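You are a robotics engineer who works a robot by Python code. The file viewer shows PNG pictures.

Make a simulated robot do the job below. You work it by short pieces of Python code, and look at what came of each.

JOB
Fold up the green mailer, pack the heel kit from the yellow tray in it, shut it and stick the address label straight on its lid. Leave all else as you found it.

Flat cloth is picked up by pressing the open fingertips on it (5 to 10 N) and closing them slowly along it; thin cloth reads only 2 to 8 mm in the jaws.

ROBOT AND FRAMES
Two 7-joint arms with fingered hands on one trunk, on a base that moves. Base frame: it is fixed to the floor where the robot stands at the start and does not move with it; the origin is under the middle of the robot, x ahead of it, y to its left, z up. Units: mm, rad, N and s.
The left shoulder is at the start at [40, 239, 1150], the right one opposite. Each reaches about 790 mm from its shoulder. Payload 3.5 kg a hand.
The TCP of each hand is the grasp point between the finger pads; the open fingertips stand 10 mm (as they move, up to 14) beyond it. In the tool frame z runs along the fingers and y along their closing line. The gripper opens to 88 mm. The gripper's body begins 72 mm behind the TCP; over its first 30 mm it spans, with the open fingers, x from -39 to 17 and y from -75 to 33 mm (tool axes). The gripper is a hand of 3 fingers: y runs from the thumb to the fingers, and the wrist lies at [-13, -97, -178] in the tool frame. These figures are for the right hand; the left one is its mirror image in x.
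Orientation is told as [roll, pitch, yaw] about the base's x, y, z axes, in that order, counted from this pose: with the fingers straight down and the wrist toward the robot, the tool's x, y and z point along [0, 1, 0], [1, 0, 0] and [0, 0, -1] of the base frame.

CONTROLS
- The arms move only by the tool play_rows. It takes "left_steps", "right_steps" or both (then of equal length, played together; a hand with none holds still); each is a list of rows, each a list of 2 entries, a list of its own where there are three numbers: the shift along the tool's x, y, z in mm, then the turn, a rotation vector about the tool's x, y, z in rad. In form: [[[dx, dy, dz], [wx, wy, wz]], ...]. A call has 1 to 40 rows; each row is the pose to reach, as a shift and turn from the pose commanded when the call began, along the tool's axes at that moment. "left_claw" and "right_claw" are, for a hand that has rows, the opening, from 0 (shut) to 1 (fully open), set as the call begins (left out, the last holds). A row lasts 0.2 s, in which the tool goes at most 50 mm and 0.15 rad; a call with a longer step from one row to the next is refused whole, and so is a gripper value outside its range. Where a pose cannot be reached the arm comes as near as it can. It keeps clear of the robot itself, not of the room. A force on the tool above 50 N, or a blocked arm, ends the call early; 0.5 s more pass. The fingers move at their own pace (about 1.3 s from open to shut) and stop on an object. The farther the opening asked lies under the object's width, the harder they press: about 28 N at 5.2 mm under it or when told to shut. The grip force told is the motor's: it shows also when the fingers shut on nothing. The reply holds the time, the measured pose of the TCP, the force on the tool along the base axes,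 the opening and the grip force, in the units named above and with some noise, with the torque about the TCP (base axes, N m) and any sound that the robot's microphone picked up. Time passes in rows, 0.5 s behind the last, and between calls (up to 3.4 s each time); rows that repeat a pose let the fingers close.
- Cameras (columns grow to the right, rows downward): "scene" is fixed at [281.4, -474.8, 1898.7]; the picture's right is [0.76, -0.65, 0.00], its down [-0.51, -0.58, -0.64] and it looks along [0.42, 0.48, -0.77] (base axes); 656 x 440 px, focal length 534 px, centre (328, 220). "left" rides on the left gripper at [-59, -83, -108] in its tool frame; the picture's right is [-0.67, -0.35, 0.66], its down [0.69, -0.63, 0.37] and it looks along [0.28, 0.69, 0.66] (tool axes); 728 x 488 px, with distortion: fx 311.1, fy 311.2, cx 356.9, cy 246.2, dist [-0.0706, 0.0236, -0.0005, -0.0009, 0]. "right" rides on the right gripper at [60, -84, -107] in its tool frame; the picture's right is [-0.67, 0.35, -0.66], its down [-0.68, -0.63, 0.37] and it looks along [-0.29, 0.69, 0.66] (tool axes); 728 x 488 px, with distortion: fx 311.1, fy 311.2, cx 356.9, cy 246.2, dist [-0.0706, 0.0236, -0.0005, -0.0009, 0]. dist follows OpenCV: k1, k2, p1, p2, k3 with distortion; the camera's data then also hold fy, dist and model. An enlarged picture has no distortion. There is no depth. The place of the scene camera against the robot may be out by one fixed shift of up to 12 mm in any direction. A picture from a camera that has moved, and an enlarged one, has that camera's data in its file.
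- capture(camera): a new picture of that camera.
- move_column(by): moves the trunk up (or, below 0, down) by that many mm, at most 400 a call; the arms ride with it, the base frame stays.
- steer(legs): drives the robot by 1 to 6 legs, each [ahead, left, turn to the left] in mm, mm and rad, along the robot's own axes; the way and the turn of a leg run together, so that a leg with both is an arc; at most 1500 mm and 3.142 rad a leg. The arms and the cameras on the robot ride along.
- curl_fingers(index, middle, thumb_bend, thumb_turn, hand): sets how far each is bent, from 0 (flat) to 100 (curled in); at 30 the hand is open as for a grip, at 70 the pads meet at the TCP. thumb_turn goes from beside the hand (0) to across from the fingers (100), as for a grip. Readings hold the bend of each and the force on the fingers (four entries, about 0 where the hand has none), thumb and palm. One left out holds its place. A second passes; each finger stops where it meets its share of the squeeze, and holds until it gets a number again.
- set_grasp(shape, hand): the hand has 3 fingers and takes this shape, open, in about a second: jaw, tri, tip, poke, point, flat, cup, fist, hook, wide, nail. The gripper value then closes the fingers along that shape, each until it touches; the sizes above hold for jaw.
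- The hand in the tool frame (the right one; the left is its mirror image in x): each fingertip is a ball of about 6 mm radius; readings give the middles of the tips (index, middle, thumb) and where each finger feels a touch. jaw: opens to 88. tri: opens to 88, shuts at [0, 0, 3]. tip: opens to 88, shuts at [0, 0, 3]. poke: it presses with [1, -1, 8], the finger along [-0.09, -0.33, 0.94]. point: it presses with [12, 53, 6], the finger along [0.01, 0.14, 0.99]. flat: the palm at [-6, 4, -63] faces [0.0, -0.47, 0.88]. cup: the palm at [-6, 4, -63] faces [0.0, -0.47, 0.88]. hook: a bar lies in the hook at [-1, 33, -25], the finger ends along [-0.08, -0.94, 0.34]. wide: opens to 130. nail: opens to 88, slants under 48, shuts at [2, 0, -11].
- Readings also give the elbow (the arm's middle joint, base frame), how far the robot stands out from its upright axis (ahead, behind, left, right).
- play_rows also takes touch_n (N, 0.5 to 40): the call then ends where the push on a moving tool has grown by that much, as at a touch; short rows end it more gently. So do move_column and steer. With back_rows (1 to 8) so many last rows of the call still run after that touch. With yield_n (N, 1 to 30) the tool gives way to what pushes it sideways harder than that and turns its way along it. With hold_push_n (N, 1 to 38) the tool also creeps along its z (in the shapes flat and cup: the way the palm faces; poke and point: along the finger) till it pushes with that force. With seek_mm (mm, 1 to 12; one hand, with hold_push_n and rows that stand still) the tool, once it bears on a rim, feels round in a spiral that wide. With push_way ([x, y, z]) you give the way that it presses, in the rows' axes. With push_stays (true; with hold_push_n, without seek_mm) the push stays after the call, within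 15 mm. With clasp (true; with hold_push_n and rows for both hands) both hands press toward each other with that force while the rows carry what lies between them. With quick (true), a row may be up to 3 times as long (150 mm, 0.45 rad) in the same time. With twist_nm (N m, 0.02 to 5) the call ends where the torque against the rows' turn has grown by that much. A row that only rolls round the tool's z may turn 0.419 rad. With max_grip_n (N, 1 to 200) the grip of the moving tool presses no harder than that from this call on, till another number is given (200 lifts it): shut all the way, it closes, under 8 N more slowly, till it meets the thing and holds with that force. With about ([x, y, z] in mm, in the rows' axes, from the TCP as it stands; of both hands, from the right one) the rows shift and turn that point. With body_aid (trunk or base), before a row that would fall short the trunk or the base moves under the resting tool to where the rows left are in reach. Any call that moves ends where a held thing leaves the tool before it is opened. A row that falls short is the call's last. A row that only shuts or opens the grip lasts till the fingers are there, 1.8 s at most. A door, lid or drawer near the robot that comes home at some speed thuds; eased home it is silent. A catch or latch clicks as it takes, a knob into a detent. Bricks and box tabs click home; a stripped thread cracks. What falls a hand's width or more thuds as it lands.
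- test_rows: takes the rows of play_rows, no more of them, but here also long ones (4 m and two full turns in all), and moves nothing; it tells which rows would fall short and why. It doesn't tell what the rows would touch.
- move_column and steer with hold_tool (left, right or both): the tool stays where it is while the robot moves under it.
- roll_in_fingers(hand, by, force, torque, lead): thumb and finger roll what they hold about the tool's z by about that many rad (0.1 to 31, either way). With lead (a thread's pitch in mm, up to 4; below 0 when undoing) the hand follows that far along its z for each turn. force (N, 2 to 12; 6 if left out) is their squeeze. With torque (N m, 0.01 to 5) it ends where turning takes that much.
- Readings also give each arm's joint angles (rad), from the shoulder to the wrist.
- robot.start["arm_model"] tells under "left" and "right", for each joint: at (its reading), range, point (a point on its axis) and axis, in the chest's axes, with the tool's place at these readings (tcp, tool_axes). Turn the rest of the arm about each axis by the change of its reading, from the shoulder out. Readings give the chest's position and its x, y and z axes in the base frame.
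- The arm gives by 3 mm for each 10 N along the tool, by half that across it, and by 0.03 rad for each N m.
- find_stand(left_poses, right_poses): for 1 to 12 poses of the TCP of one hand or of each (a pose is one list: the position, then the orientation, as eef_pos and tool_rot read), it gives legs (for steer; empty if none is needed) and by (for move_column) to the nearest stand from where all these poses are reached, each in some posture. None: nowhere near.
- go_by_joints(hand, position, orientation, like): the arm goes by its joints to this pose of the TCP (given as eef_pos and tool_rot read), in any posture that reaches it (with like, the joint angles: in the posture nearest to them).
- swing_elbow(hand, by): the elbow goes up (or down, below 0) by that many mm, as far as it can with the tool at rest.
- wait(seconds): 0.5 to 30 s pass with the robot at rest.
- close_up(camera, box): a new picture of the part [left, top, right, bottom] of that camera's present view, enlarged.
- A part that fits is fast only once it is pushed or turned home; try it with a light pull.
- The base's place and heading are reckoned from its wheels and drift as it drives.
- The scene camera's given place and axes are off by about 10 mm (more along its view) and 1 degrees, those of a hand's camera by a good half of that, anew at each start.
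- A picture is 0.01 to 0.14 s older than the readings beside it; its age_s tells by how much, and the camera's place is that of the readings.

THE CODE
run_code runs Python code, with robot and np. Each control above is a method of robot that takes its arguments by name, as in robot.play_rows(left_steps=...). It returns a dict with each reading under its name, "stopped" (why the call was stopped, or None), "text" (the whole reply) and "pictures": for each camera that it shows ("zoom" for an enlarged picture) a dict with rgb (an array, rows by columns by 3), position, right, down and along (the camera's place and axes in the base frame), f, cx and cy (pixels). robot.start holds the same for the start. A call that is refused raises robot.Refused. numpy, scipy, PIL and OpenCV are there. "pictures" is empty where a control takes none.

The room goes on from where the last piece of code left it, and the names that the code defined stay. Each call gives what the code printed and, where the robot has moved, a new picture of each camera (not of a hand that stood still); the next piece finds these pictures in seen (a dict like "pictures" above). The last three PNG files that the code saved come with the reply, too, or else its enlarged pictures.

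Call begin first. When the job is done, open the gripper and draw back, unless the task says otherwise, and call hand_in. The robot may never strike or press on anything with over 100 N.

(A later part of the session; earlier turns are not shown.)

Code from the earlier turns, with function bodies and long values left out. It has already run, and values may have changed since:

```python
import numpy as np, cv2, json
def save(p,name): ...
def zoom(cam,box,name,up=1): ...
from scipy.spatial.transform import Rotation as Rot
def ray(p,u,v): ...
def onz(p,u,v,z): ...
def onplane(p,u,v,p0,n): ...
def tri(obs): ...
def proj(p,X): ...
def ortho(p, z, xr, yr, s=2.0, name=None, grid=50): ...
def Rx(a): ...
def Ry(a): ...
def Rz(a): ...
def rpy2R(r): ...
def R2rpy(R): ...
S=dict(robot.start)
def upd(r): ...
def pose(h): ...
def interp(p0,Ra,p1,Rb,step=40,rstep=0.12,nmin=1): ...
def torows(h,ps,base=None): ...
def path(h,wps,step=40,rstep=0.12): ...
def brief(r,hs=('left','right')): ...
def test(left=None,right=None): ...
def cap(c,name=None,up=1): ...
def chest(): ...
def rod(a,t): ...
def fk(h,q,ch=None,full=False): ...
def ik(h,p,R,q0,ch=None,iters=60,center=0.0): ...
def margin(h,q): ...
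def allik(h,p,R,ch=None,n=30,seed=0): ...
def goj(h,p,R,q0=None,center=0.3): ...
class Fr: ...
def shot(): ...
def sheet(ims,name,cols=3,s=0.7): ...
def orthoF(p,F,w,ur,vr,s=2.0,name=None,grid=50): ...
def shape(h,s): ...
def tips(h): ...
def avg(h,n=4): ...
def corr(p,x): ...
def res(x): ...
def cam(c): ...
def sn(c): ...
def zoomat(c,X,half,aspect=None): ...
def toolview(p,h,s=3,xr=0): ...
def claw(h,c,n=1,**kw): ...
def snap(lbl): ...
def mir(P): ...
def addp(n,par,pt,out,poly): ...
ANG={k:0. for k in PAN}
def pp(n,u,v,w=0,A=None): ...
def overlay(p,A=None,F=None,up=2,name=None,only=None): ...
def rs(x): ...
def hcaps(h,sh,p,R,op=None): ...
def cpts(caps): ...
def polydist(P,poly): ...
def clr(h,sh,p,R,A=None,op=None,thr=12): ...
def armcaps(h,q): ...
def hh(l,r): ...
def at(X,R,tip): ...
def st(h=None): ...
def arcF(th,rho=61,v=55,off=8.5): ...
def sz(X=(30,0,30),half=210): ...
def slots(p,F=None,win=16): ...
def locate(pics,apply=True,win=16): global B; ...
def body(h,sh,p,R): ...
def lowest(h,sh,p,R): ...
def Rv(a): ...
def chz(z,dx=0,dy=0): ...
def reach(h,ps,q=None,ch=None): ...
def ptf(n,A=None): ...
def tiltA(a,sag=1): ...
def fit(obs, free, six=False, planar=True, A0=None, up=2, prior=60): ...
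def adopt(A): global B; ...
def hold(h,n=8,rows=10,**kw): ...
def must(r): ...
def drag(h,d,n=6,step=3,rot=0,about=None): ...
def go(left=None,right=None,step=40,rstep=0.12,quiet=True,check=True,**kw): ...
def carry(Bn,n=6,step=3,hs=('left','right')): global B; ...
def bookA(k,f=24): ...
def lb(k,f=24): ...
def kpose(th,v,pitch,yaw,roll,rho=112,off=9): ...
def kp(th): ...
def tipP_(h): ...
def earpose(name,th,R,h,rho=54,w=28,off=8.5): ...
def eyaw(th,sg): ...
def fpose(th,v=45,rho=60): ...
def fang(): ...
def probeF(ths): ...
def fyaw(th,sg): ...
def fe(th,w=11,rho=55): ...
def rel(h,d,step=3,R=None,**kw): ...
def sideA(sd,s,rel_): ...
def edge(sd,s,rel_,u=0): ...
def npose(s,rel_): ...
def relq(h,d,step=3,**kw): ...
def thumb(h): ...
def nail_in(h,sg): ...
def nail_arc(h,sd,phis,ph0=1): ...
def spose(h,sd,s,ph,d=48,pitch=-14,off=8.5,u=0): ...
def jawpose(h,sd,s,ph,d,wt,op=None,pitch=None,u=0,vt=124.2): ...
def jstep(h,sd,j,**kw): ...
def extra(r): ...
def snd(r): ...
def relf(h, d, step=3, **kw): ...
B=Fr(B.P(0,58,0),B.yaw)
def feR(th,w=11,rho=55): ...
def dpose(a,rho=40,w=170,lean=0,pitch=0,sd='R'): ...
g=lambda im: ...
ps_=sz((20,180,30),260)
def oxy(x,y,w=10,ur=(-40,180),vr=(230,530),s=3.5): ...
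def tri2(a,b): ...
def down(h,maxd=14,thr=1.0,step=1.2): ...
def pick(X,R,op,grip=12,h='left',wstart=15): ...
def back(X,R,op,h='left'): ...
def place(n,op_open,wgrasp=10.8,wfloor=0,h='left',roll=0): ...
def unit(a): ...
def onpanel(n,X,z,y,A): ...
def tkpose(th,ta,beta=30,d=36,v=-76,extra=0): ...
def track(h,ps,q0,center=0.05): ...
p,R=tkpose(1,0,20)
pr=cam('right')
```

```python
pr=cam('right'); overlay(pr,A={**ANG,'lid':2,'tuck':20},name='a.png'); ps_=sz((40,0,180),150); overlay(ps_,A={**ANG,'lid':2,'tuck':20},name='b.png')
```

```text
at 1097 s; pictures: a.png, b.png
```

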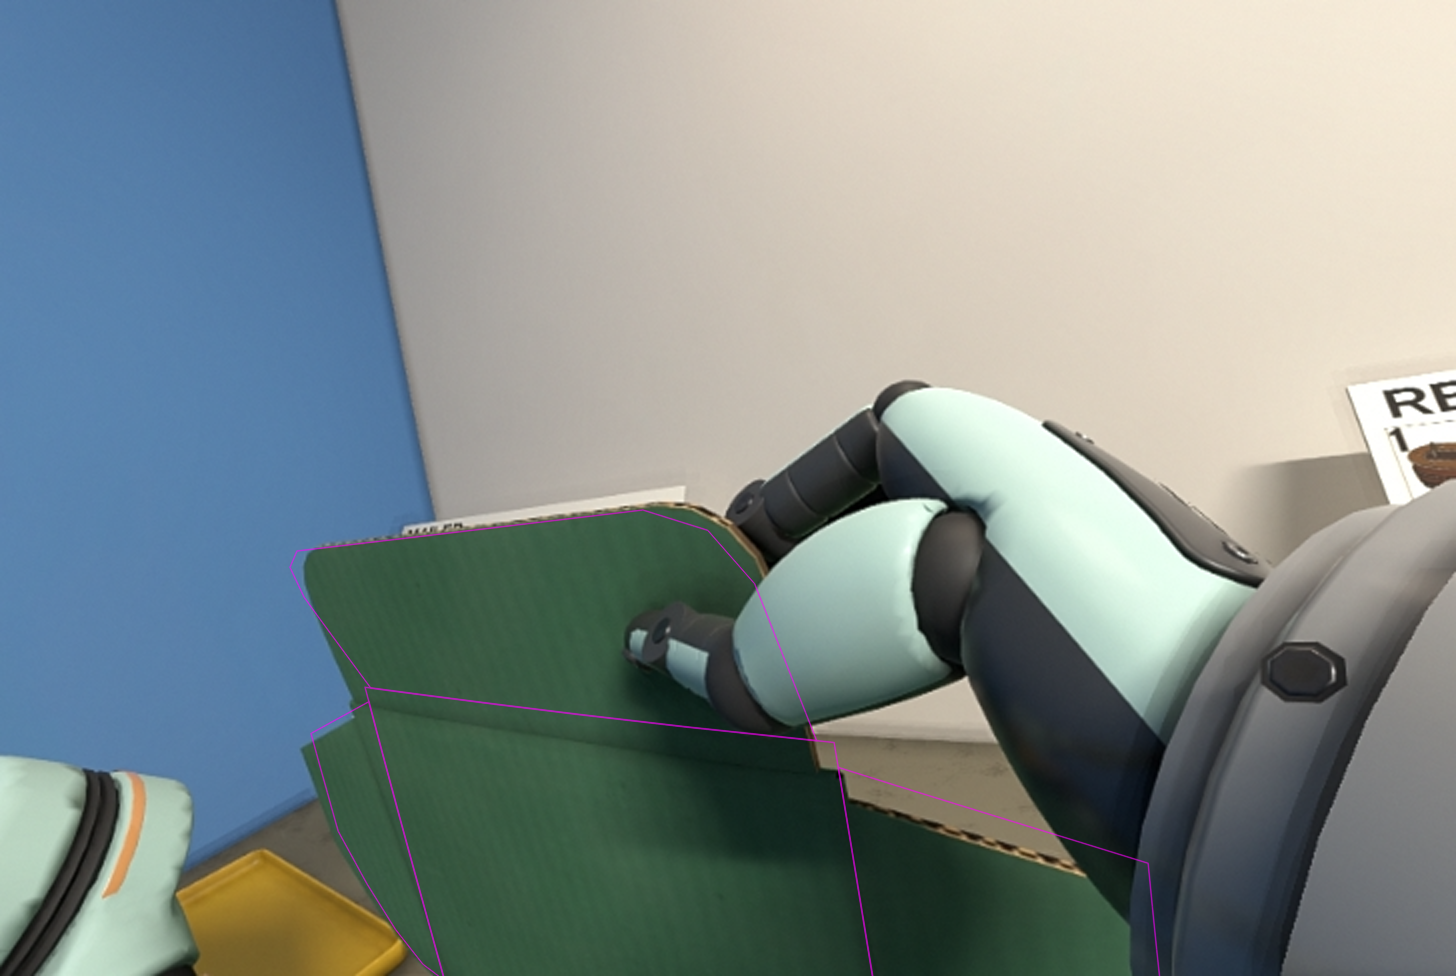

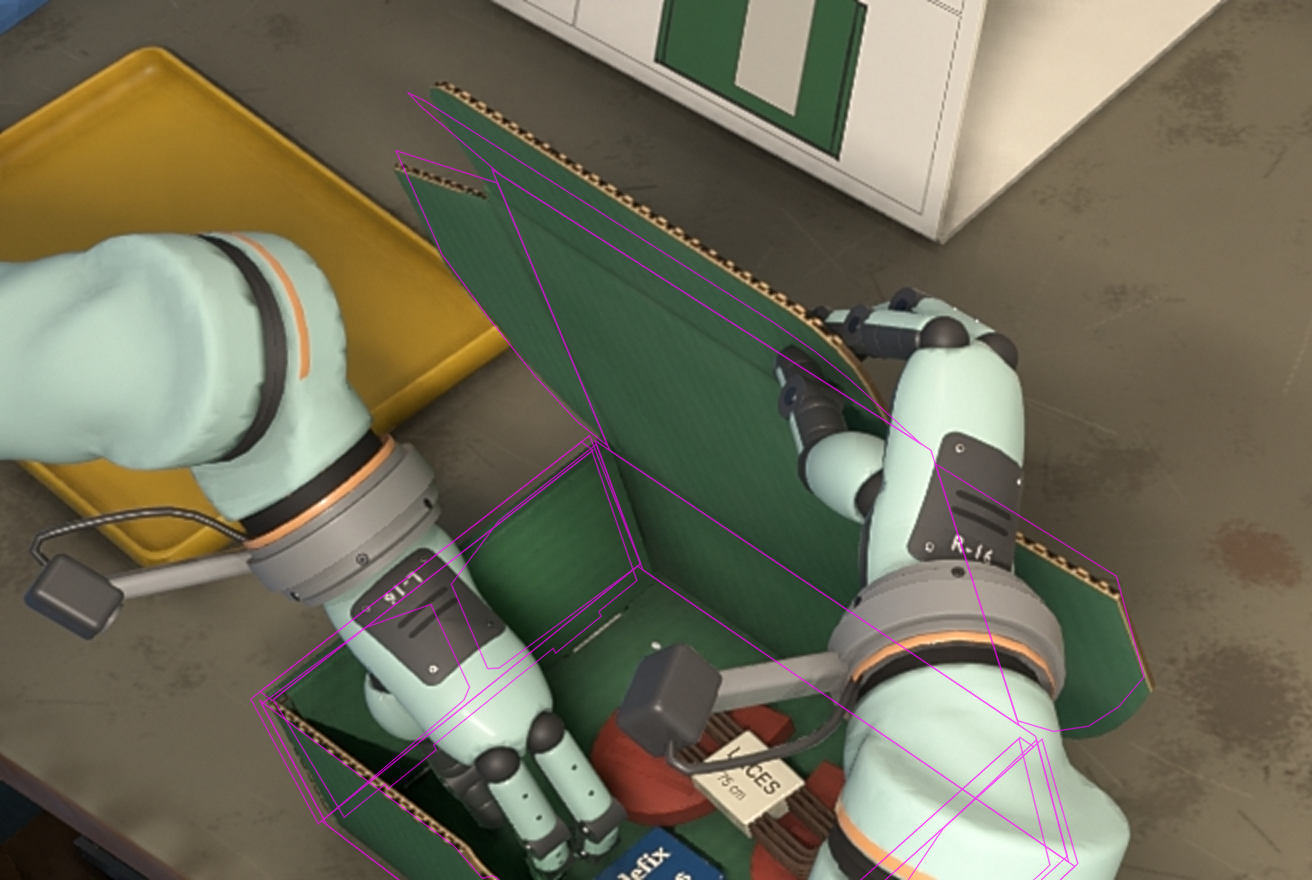

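```python
for th,ta,ex in((0,32,10),(0,42,10),(0,52,10)):
    p,R=tkpose(th,ta,20,extra=ex,v=-78)
    go(right=[(p,R)],step=2.5,rstep=0.05,touch_n=16); print(ta,np.array(S['right_force'])@B.Q,S['right_finger forces'],S['right_opening'],np.array(S['left_force'])@B.Q)
pr=cam('right'); overlay(pr,A={**ANG,'lid':0,'tuck':52},name='a.png'); ps_=sz((40,0,180),150); overlay(ps_,A={**ANG,'lid':0,'tuck':52},name='b.png')
```

```text
32 [-1.   5.5 10.4] [22.1, 5.0, 0.0, 0.1, 25.9, 0.0] 0.0 [ 1.7 -4.  15.4]
42 [-1.   6.  14.2] [23.7, 5.7, 0.0, 0.1, 25.3, 0.0] 0.0 [ 2.  -4.  17.7]
52 [-2.   7.5 14. ] [22.7, 5.9, 0.1, 0.0, 22.8, 0.0] 0.0 [ 1.9 -3.8 17. ]
at 1101 s; pictures: scene, right, a.png, b.png
```

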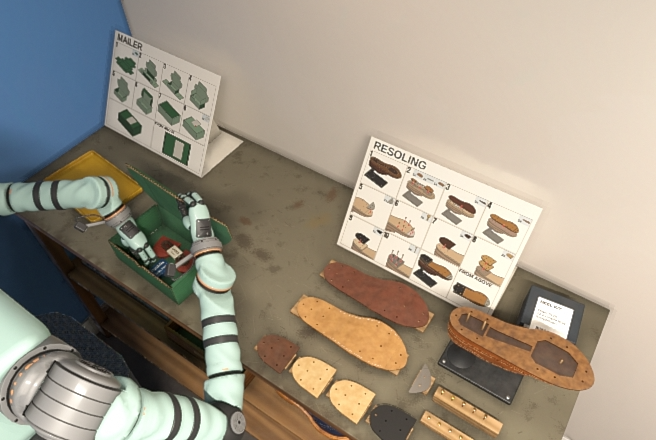

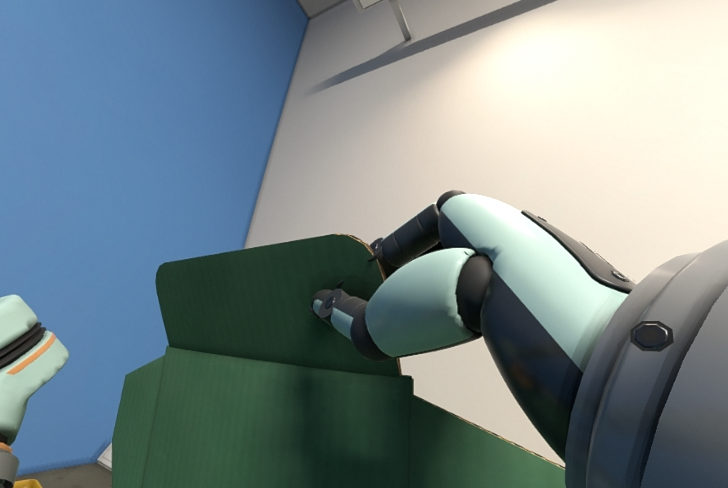

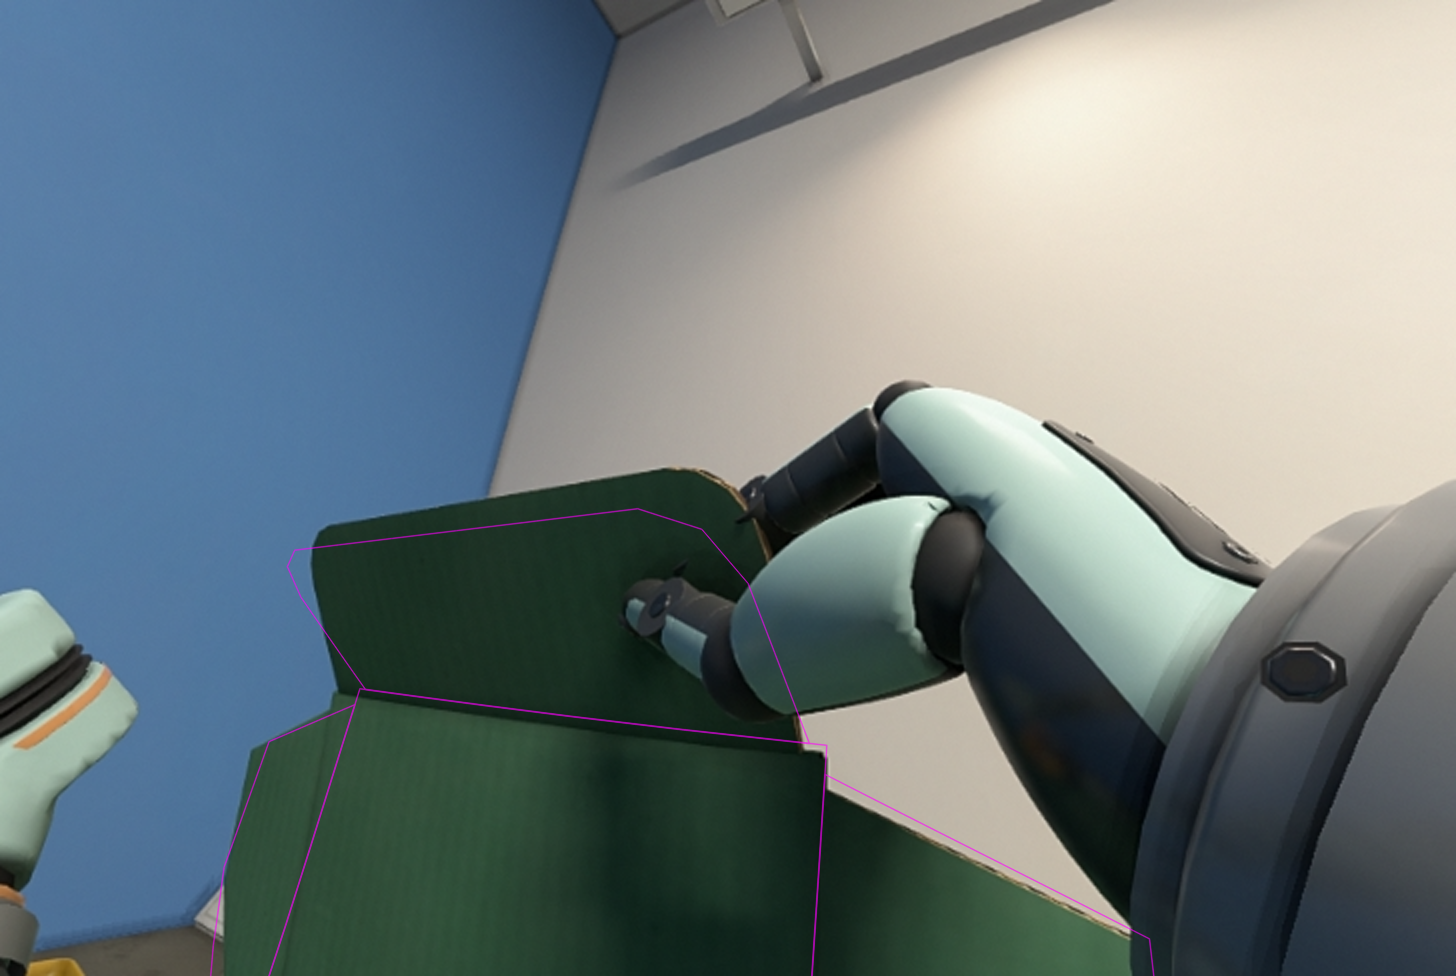

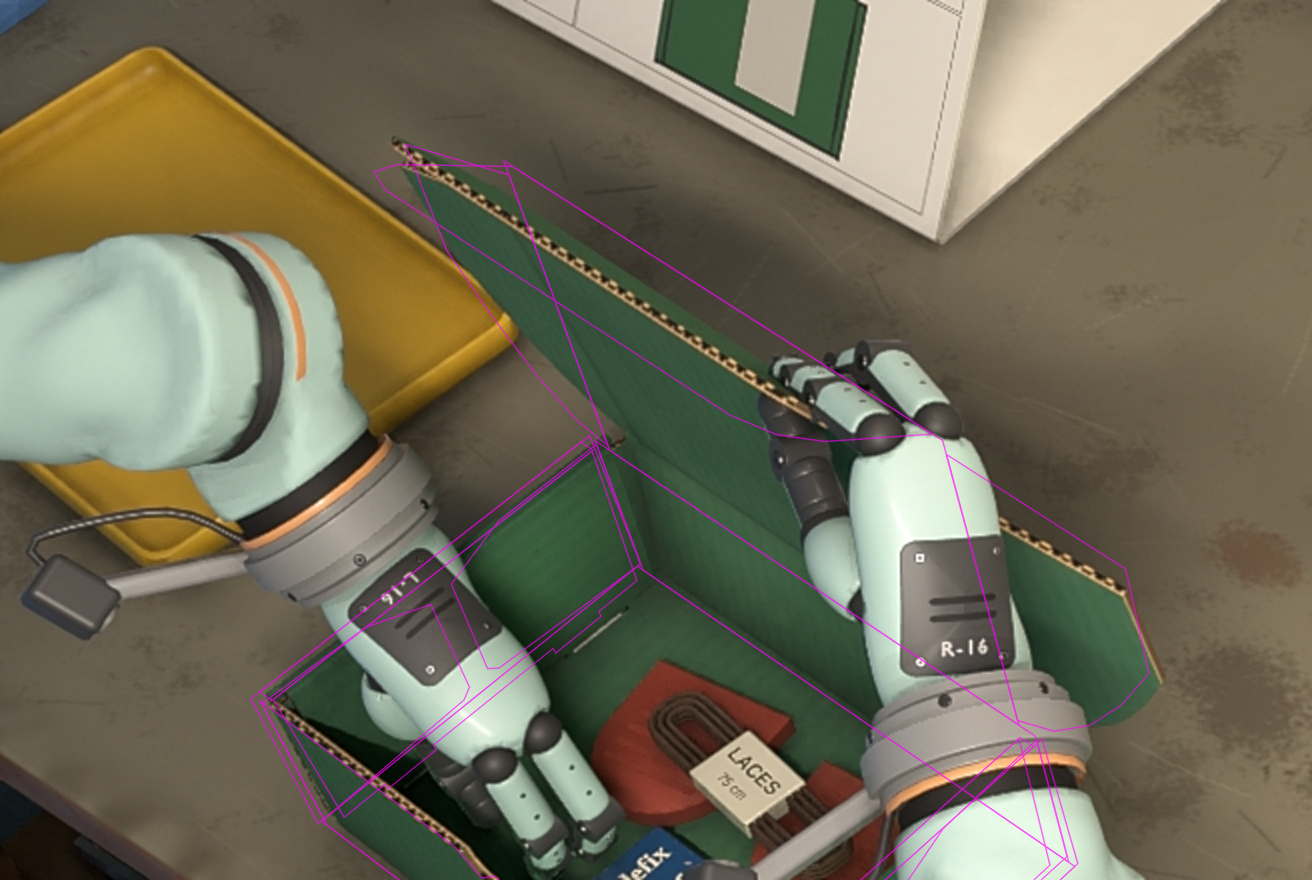

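```python
A=fit([(pr,'lid',(290.5,-104.5),(826,756)),(pr,'lid',(290.5,104.5),(333,694)),(pr,'dL',(262,168),(252,749)),(ps_,'dR',(262,-168),(1127,592)),(ps_,'tuck',(358.5,80),(412,152)),(pr,'tuck',(358.5,-80),(672,467)),(pr,'tuck',(358.5,80),(330,526)),(ps_,'F',(-147,112.5),(272,700)),(ps_,'K',(74,109),(650,570)),(ps_,'K',(146.5,112.5),(624,438))],['K','lid','tuck'],A0={**ANG,'lid':5,'tuck':35})
p,R=pose('right'); print(B.inv(p))
go(right=[(p+B.Q@[16,2,2],R)],step=3,touch_n=12); print(np.array(S['right_force'])@B.Q)
pr=cam('right'); overlay(pr,A={**ANG,'lid':-5,'tuck':45},name='a.png'); ps_=sz((40,0,180),150); overlay(ps_,A={**ANG,'lid':-5,'tuck':45},name='b.png')
```

```text
base [ 0.7 -4.1  0.1] {'K': 80.3, 'lid': 17.5, 'tuck': 23.3} res [0.7 2.5 2.1 3.  6.5 3.8 2.1 2.2 3.8 5.1]
[ 49.5 -78.3 239.2]
[-0.7  3.1 12.4]
at 1102 s; pictures: scene, right, a.png, b.png
```

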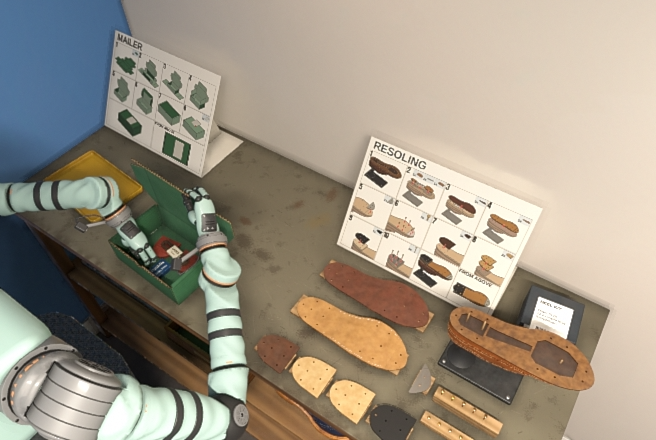

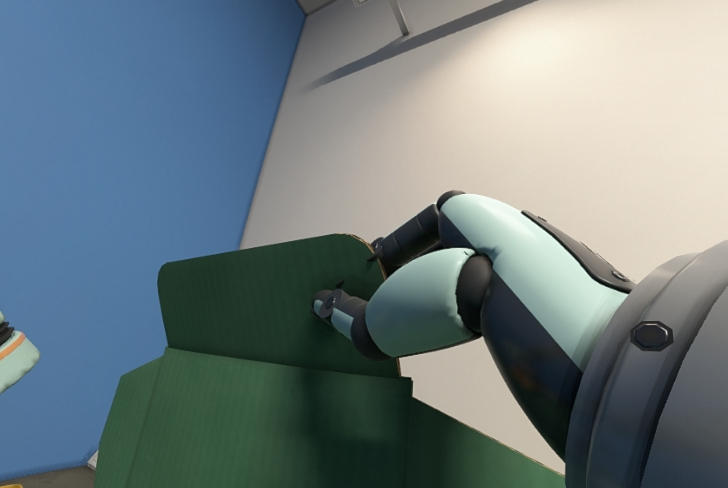

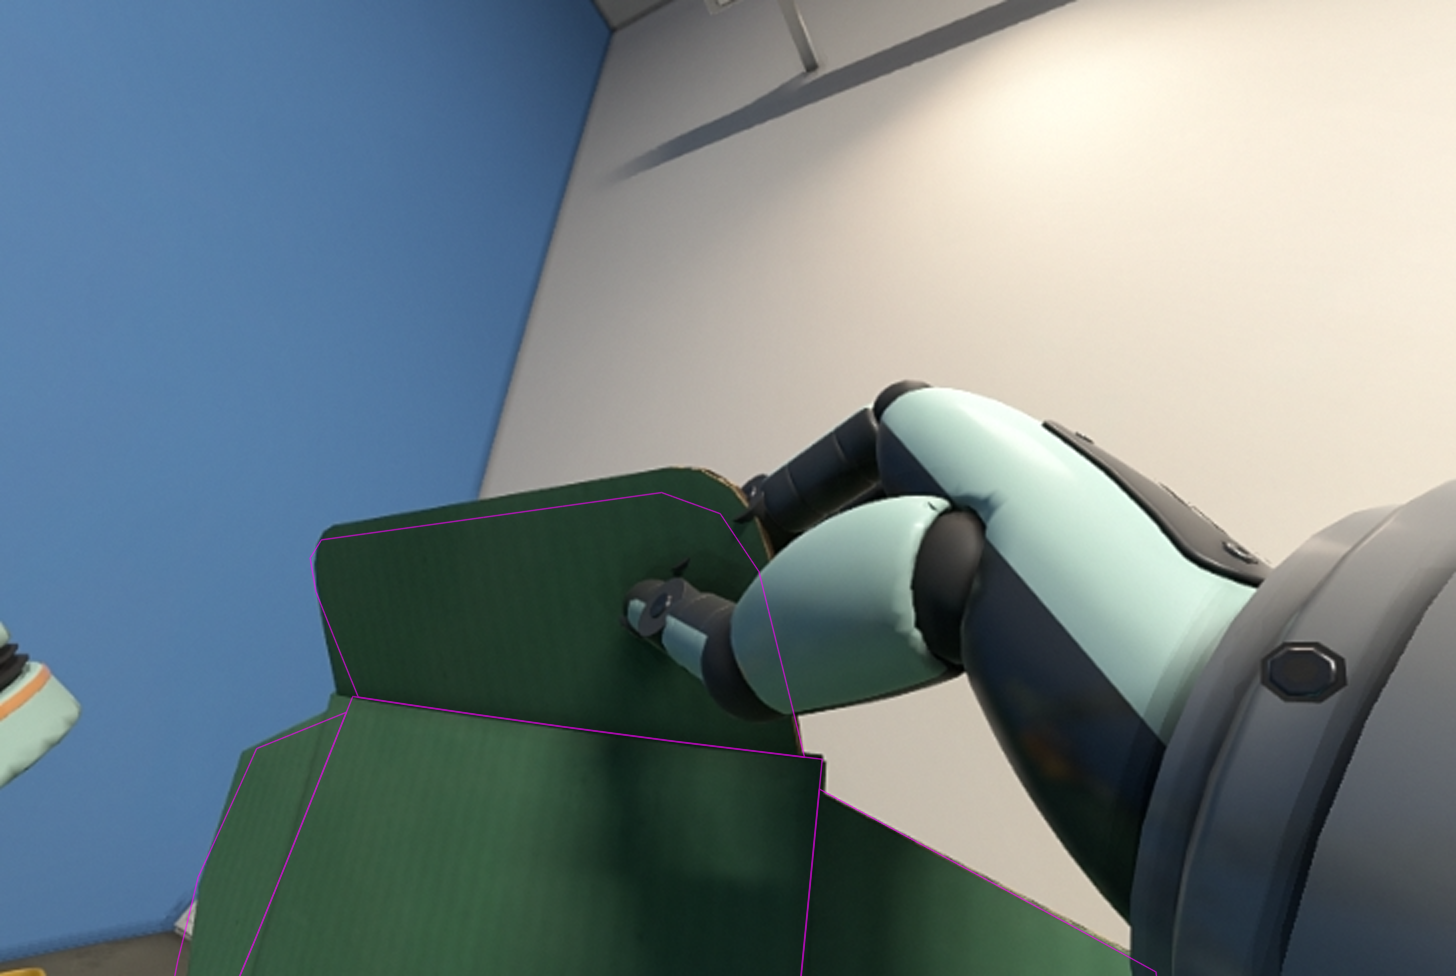

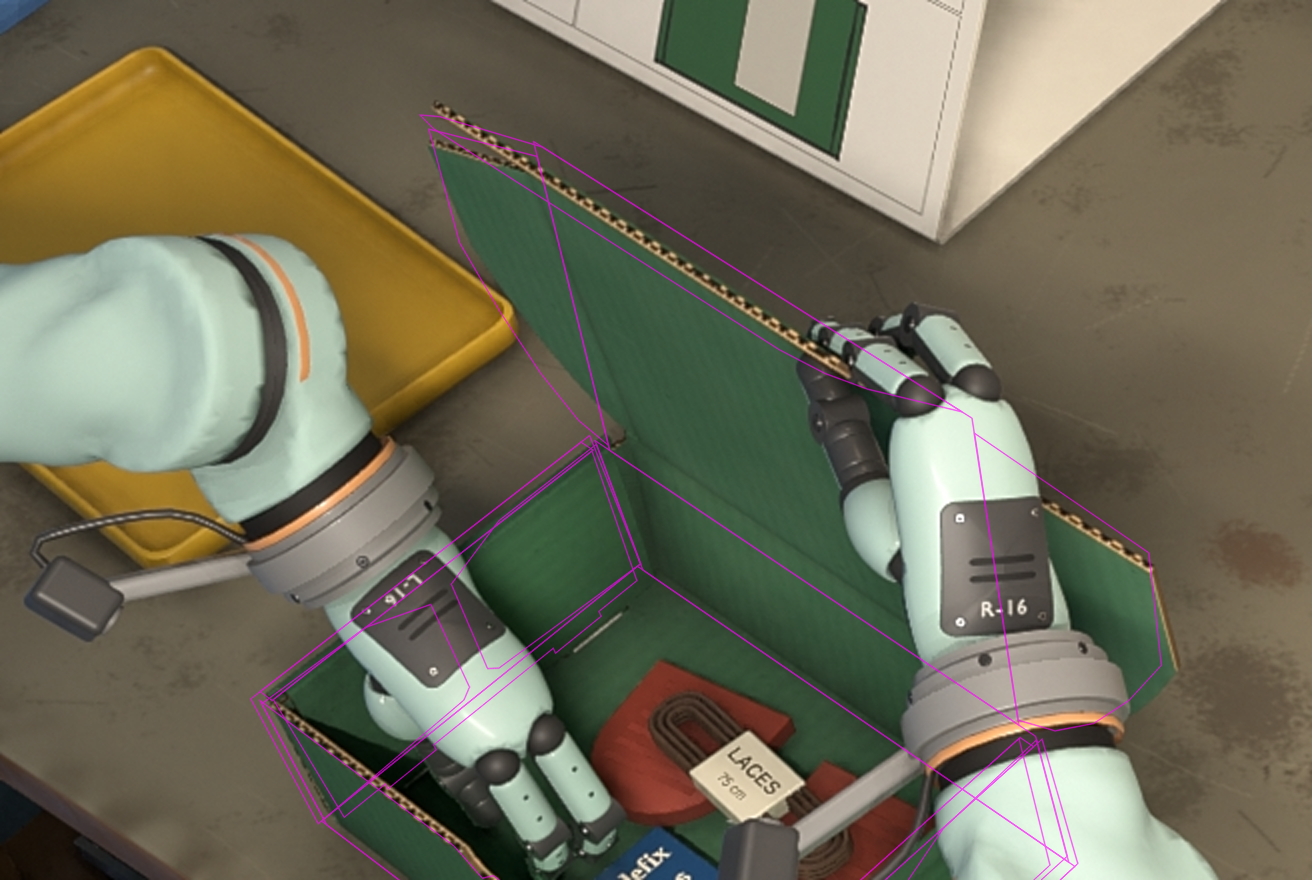

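```python
A=fit([(pr,'lid',(290.5,-104.5),(823,757)),(pr,'lid',(290.5,104.5),(331,696)),(pr,'dL',(262,168),(242,752)),(ps_,'dR',(262,-168),(1152,567)),(ps_,'dL',(262,168),(432,146)),(ps_,'tuck',(356,88),(437,103)),(pr,'tuck',(358.5,-80),(672,467)),(pr,'tuck',(358.5,80),(330,526)),(ps_,'F',(-147,112.5),(272,700)),(ps_,'K',(74,109),(650,570)),(ps_,'K',(146.5,112.5),(624,438))],['K','lid','tuck','dR','dL'],A0={**ANG,'lid':5,'tuck':35})
overlay(pr,A=A,name='a.png'); overlay(ps_,A=A,name='b.png')
Rr,t=ptf('tuck',A); print('tips in tuck frame',(B.inv(tips('right'))-t)@Rr-[290.5,0,0], 'y axis',(pose('right')[1][:,1]@B.Q)@Rr)
```

```text
base [-0.1 -3.5 -0.6] {'K': 82.0, 'lid': 9.0, 'tuck': 28.4, 'dR': -13.1, 'dL': 1.5} res [0.9 4.1 2.6 2.5 4.  4.8 3.  2.6 2.6 4.1 3.8]
tips in tuck frame [[ 35.6 -67.8  -4.1]
 [ 20.2 -76.   -4.1]
 [ 33.8 -69.8   4.6]] y axis [ 0.5  0.  -0.8]
at 1102 s; pictures: a.png, b.png
```

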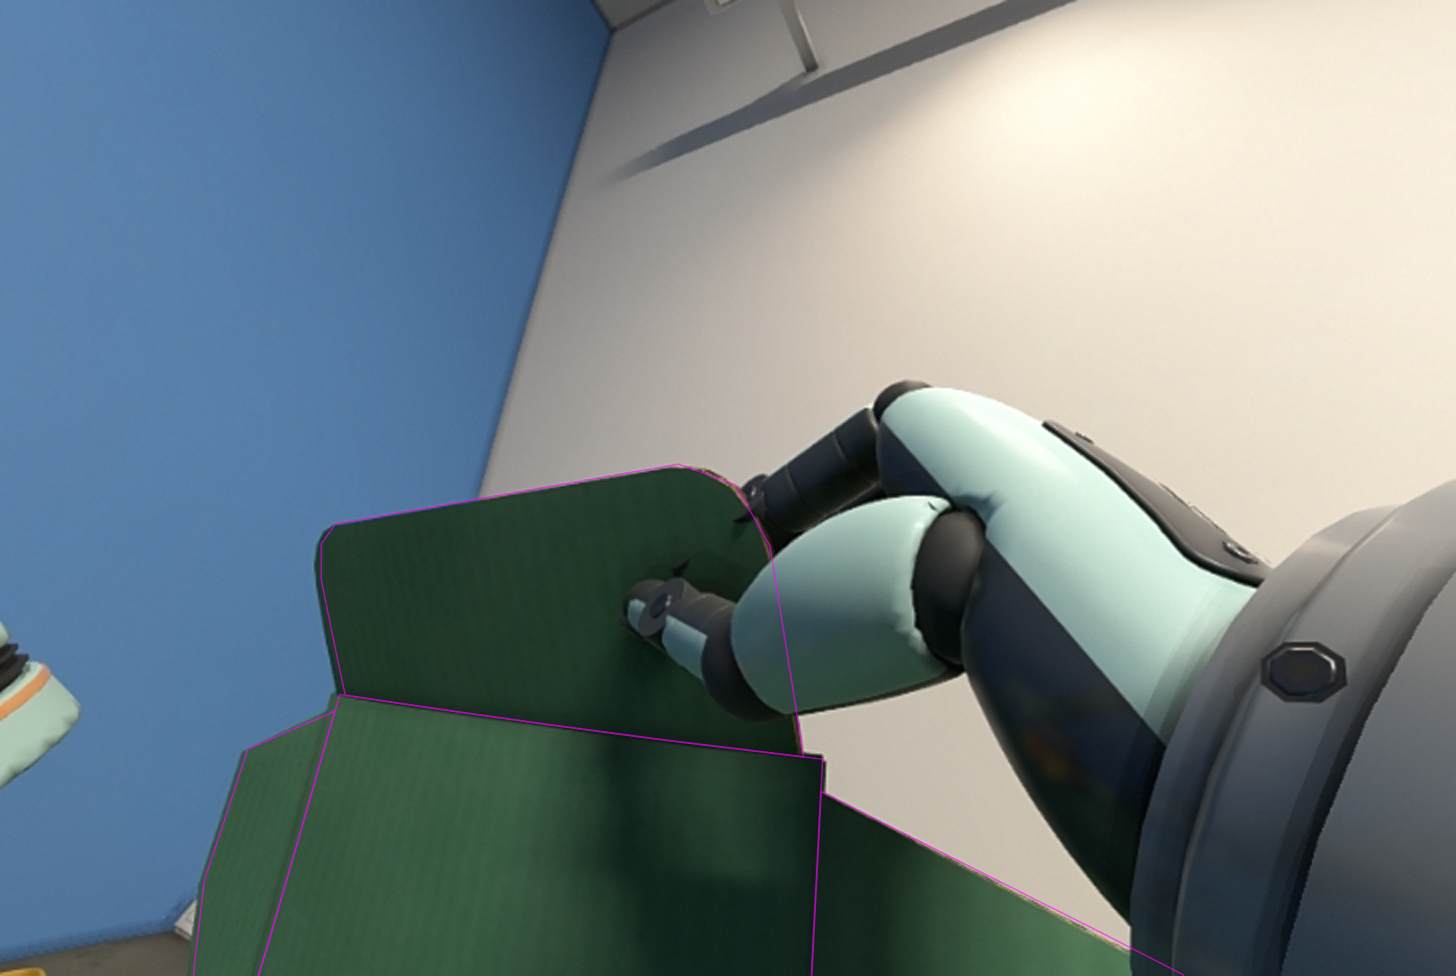

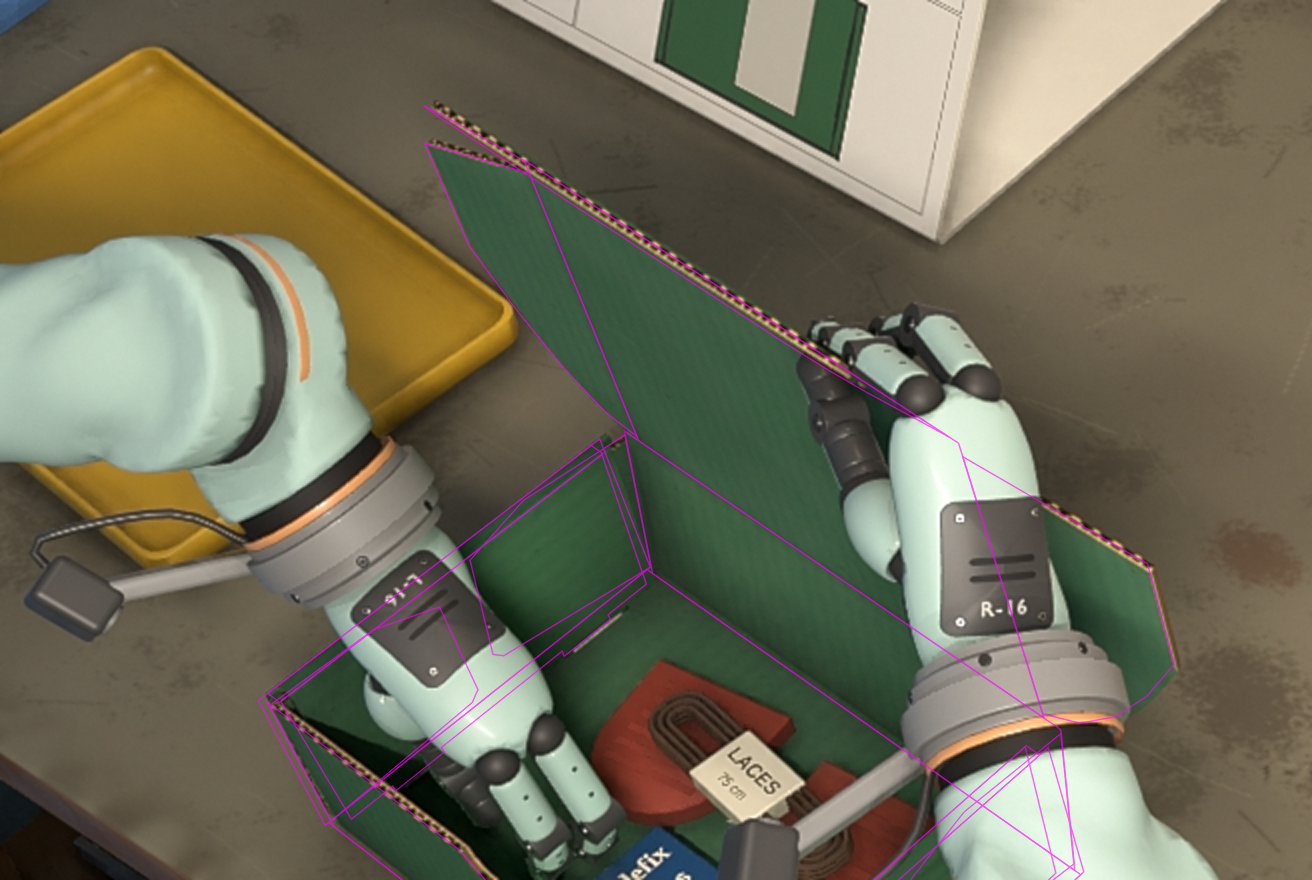

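```python
adopt(A); ANG['dL']=1
def tkX(ta,A=None): return B.P(pp('tuck',290.5+34.5,-69,0,A={**ANG,'tuck':ta}))
ta0=28.4
for ta,rot in ((40,5),(52,6),(64,7),(76,8)):
    p,R=pose('right'); c=tips('right')[[0,2]].mean(0); Q=Rv(rot)
    p2=c+Q@(p-c)+(tkX(ta)-tkX(ta0)); 
    d=p2-p; rv=Rot.from_matrix(R.T@Q@R).as_rotvec()
    r=upd(robot.play_rows(right_steps=[[(R.T@d*i/4).tolist(),(rv*i/4).tolist()] for i in range(1,5)],touch_n=12)); ta0=ta
    print(ta,r['stopped'],snd(r),np.array(S['right_force'])@B.Q,S['right_finger forces'],B.inv(tips('right')[[0,2]].mean(0)),B.inv(tkX(ta)))
    if r['stopped'] or S['right_force'][2]>20: break
pr=cam('right'); overlay(pr,A={**ANG,'tuck':ta},name='a.png'); ps_=sz((40,0,180),150); overlay(ps_,A={**ANG,'tuck':ta},name='b.png')
```

```text
[474.9 385.6 804.3] 12.09 {'F': 90, 'K': 82, 'lid': 9, 'tuck': 28, 'eFL': 88, 'eKL': 88, 'SL': 90, 'TL': 90, 'IL': 90, 'dL': 2, 'eFR': 90, 'eKR': 90, 'SR': 90, 'TR': 90, 'IR': 90, 'dR': -13}
40 None  [-1.7  2.4 15.7] [24.8, 10.7, 0.1, 0.1, 27.2, 0.0] [ 57.5 -68.7 242.4] [ 58.9 -69.  241.8]
52 None  [-2.1  0.6 14.3] [22.9, 12.8, 0.1, 0.1, 25.8, 0.1] [ 52.8 -69.5 236.8] [ 53.9 -69.  236.5]
64 None  [-1.   0.3 11.6] [21.2, 14.9, 0.0, 0.0, 26.1, 0.0] [ 50.8 -68.6 228.8] [ 50.2 -69.  230.4]
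76 None  [-1.   0.8  9.3] [18.9, 14.8, 0.0, 0.0, 24.8, 0.0] [ 49.7 -70.4 219.4] [ 47.9 -69.  223.5]
at 1108 s; pictures: scene, right, left, a.png, b.png
```

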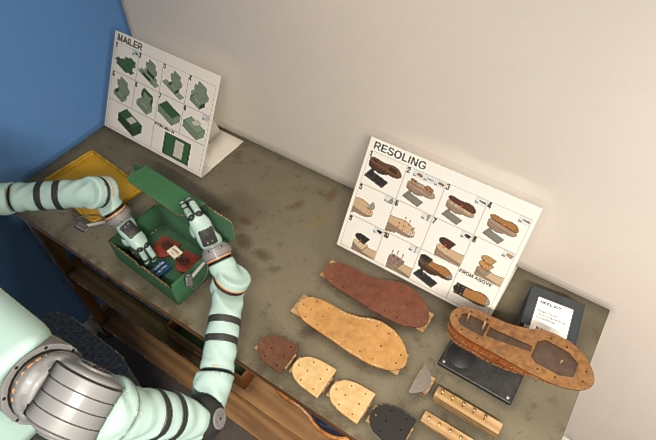

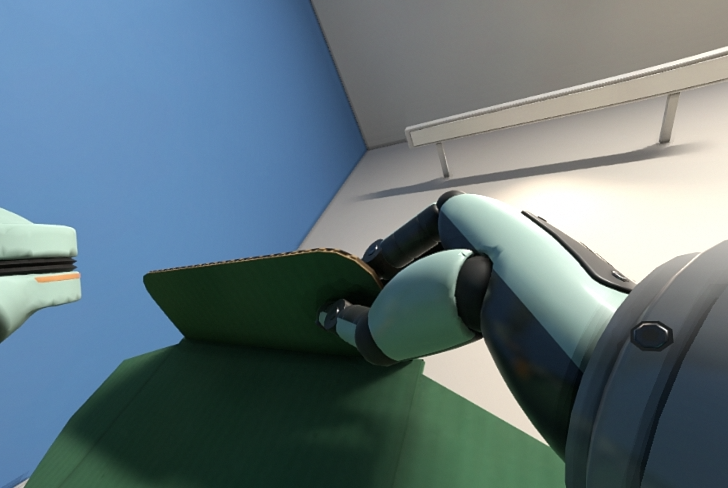

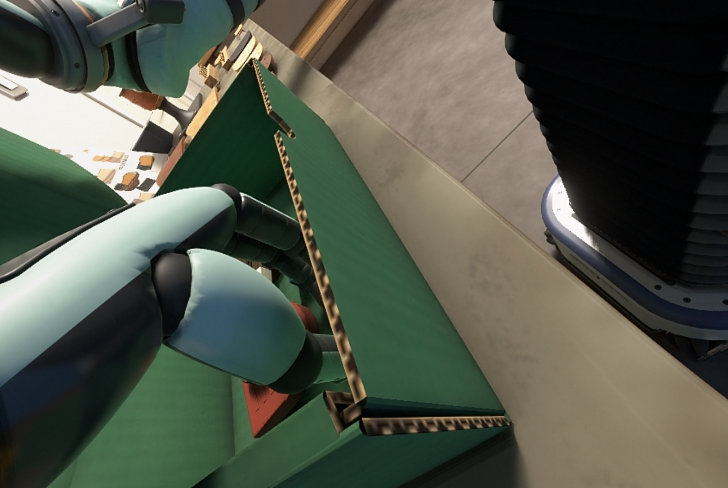

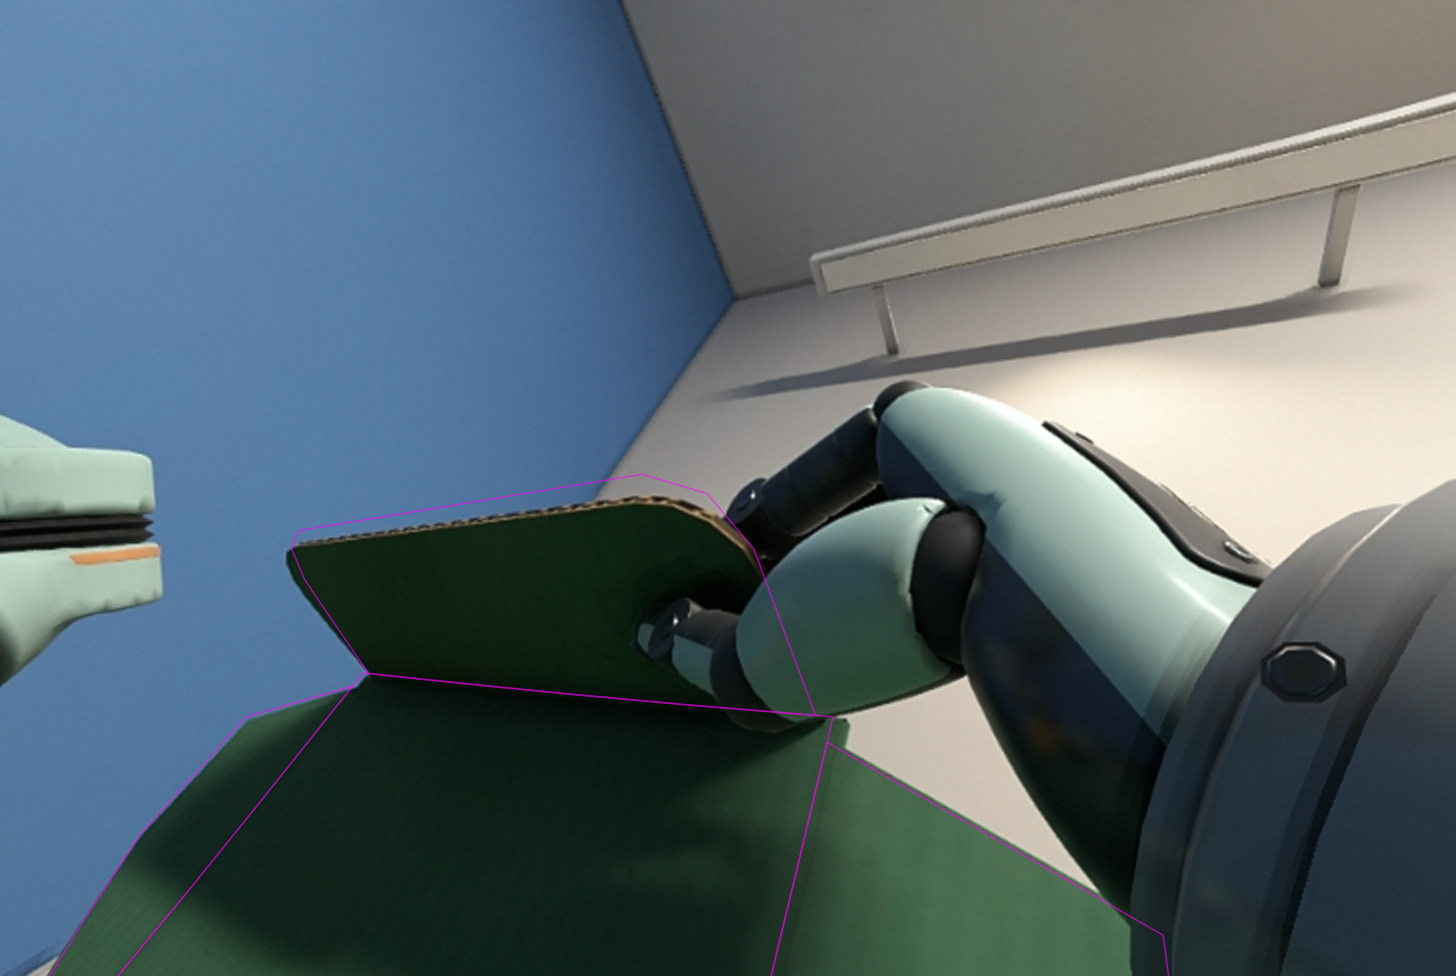

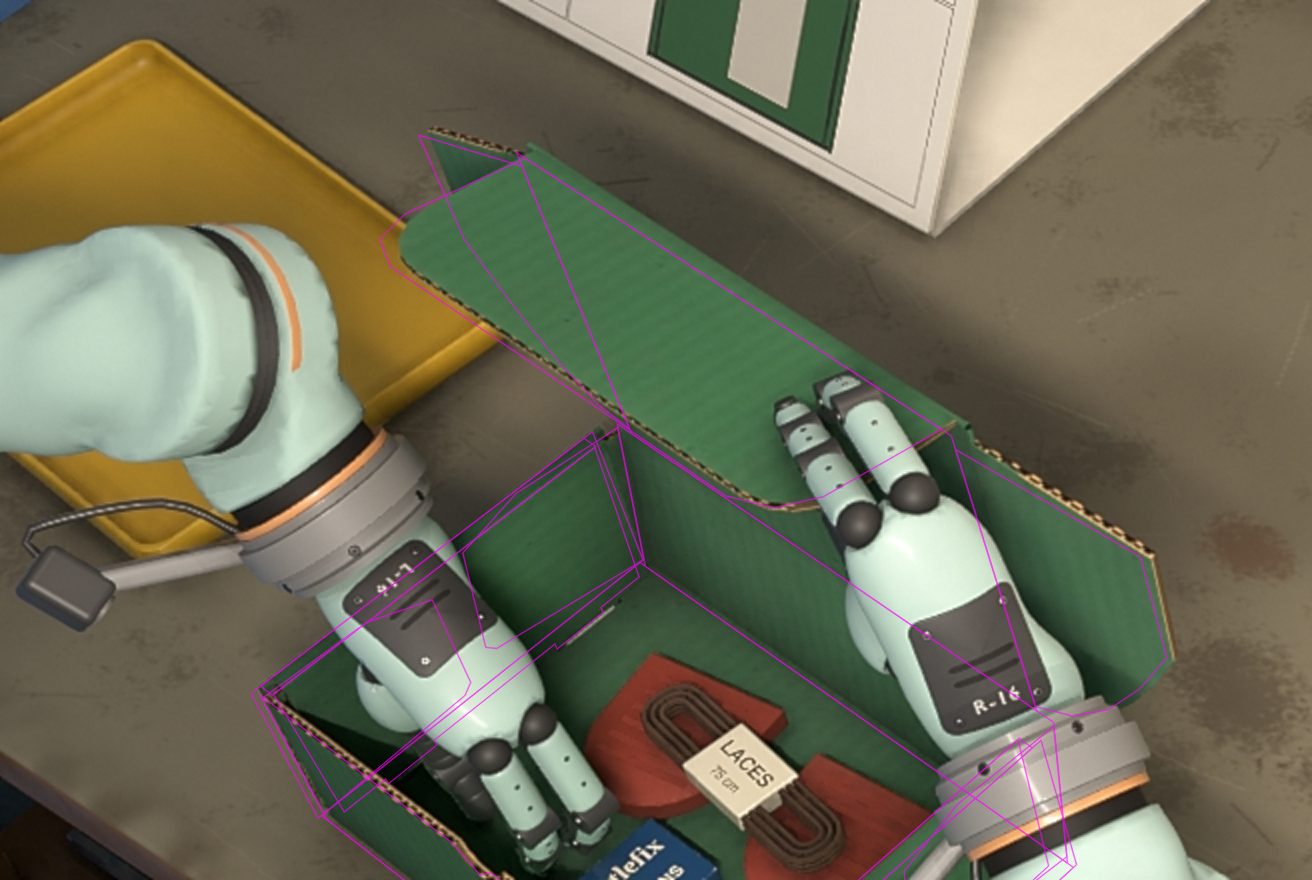

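```python
ta0=82
for ta,rot in ((70,-10),(58,-12),(50,-10)):
    p,R=pose('right'); c=tips('right')[[0,2]].mean(0); Q=Rv(rot)
    p2=c+Q@(p-c)+(tkX(ta)-tkX(ta0))+B.Q@[-2,0,1]
    d=p2-p; rv=Rot.from_matrix(R.T@Q@R).as_rotvec()
    r=upd(robot.play_rows(right_steps=[[(R.T@d*i/4).tolist(),(rv*i/4).tolist()] for i in range(1,5)])); ta0=ta
    print(ta,r['stopped'],snd(r),np.array(S['right_force'])@B.Q)
    if S['right_force'][2]<1.0: break
claw('right',0.45,n=3)
p,R=pose('right'); go(right=[(p+B.Q@[-5,-75,15],R)],step=10,touch_n=4)
ANG.update(K=88,lid=2,tuck=48)
pr=cam('right'); overlay(pr,name='a.png'); ps_=sz((40,0,150),170); overlay(ps_,name='b.png')
```

```text
70 None  [-0.8  1.8  4. ]
58 None  [0.  1.9 2.1]
50 None  [-0.2  1.3  3.3]
at 1118 s; pictures: scene, right, a.png, b.png
```

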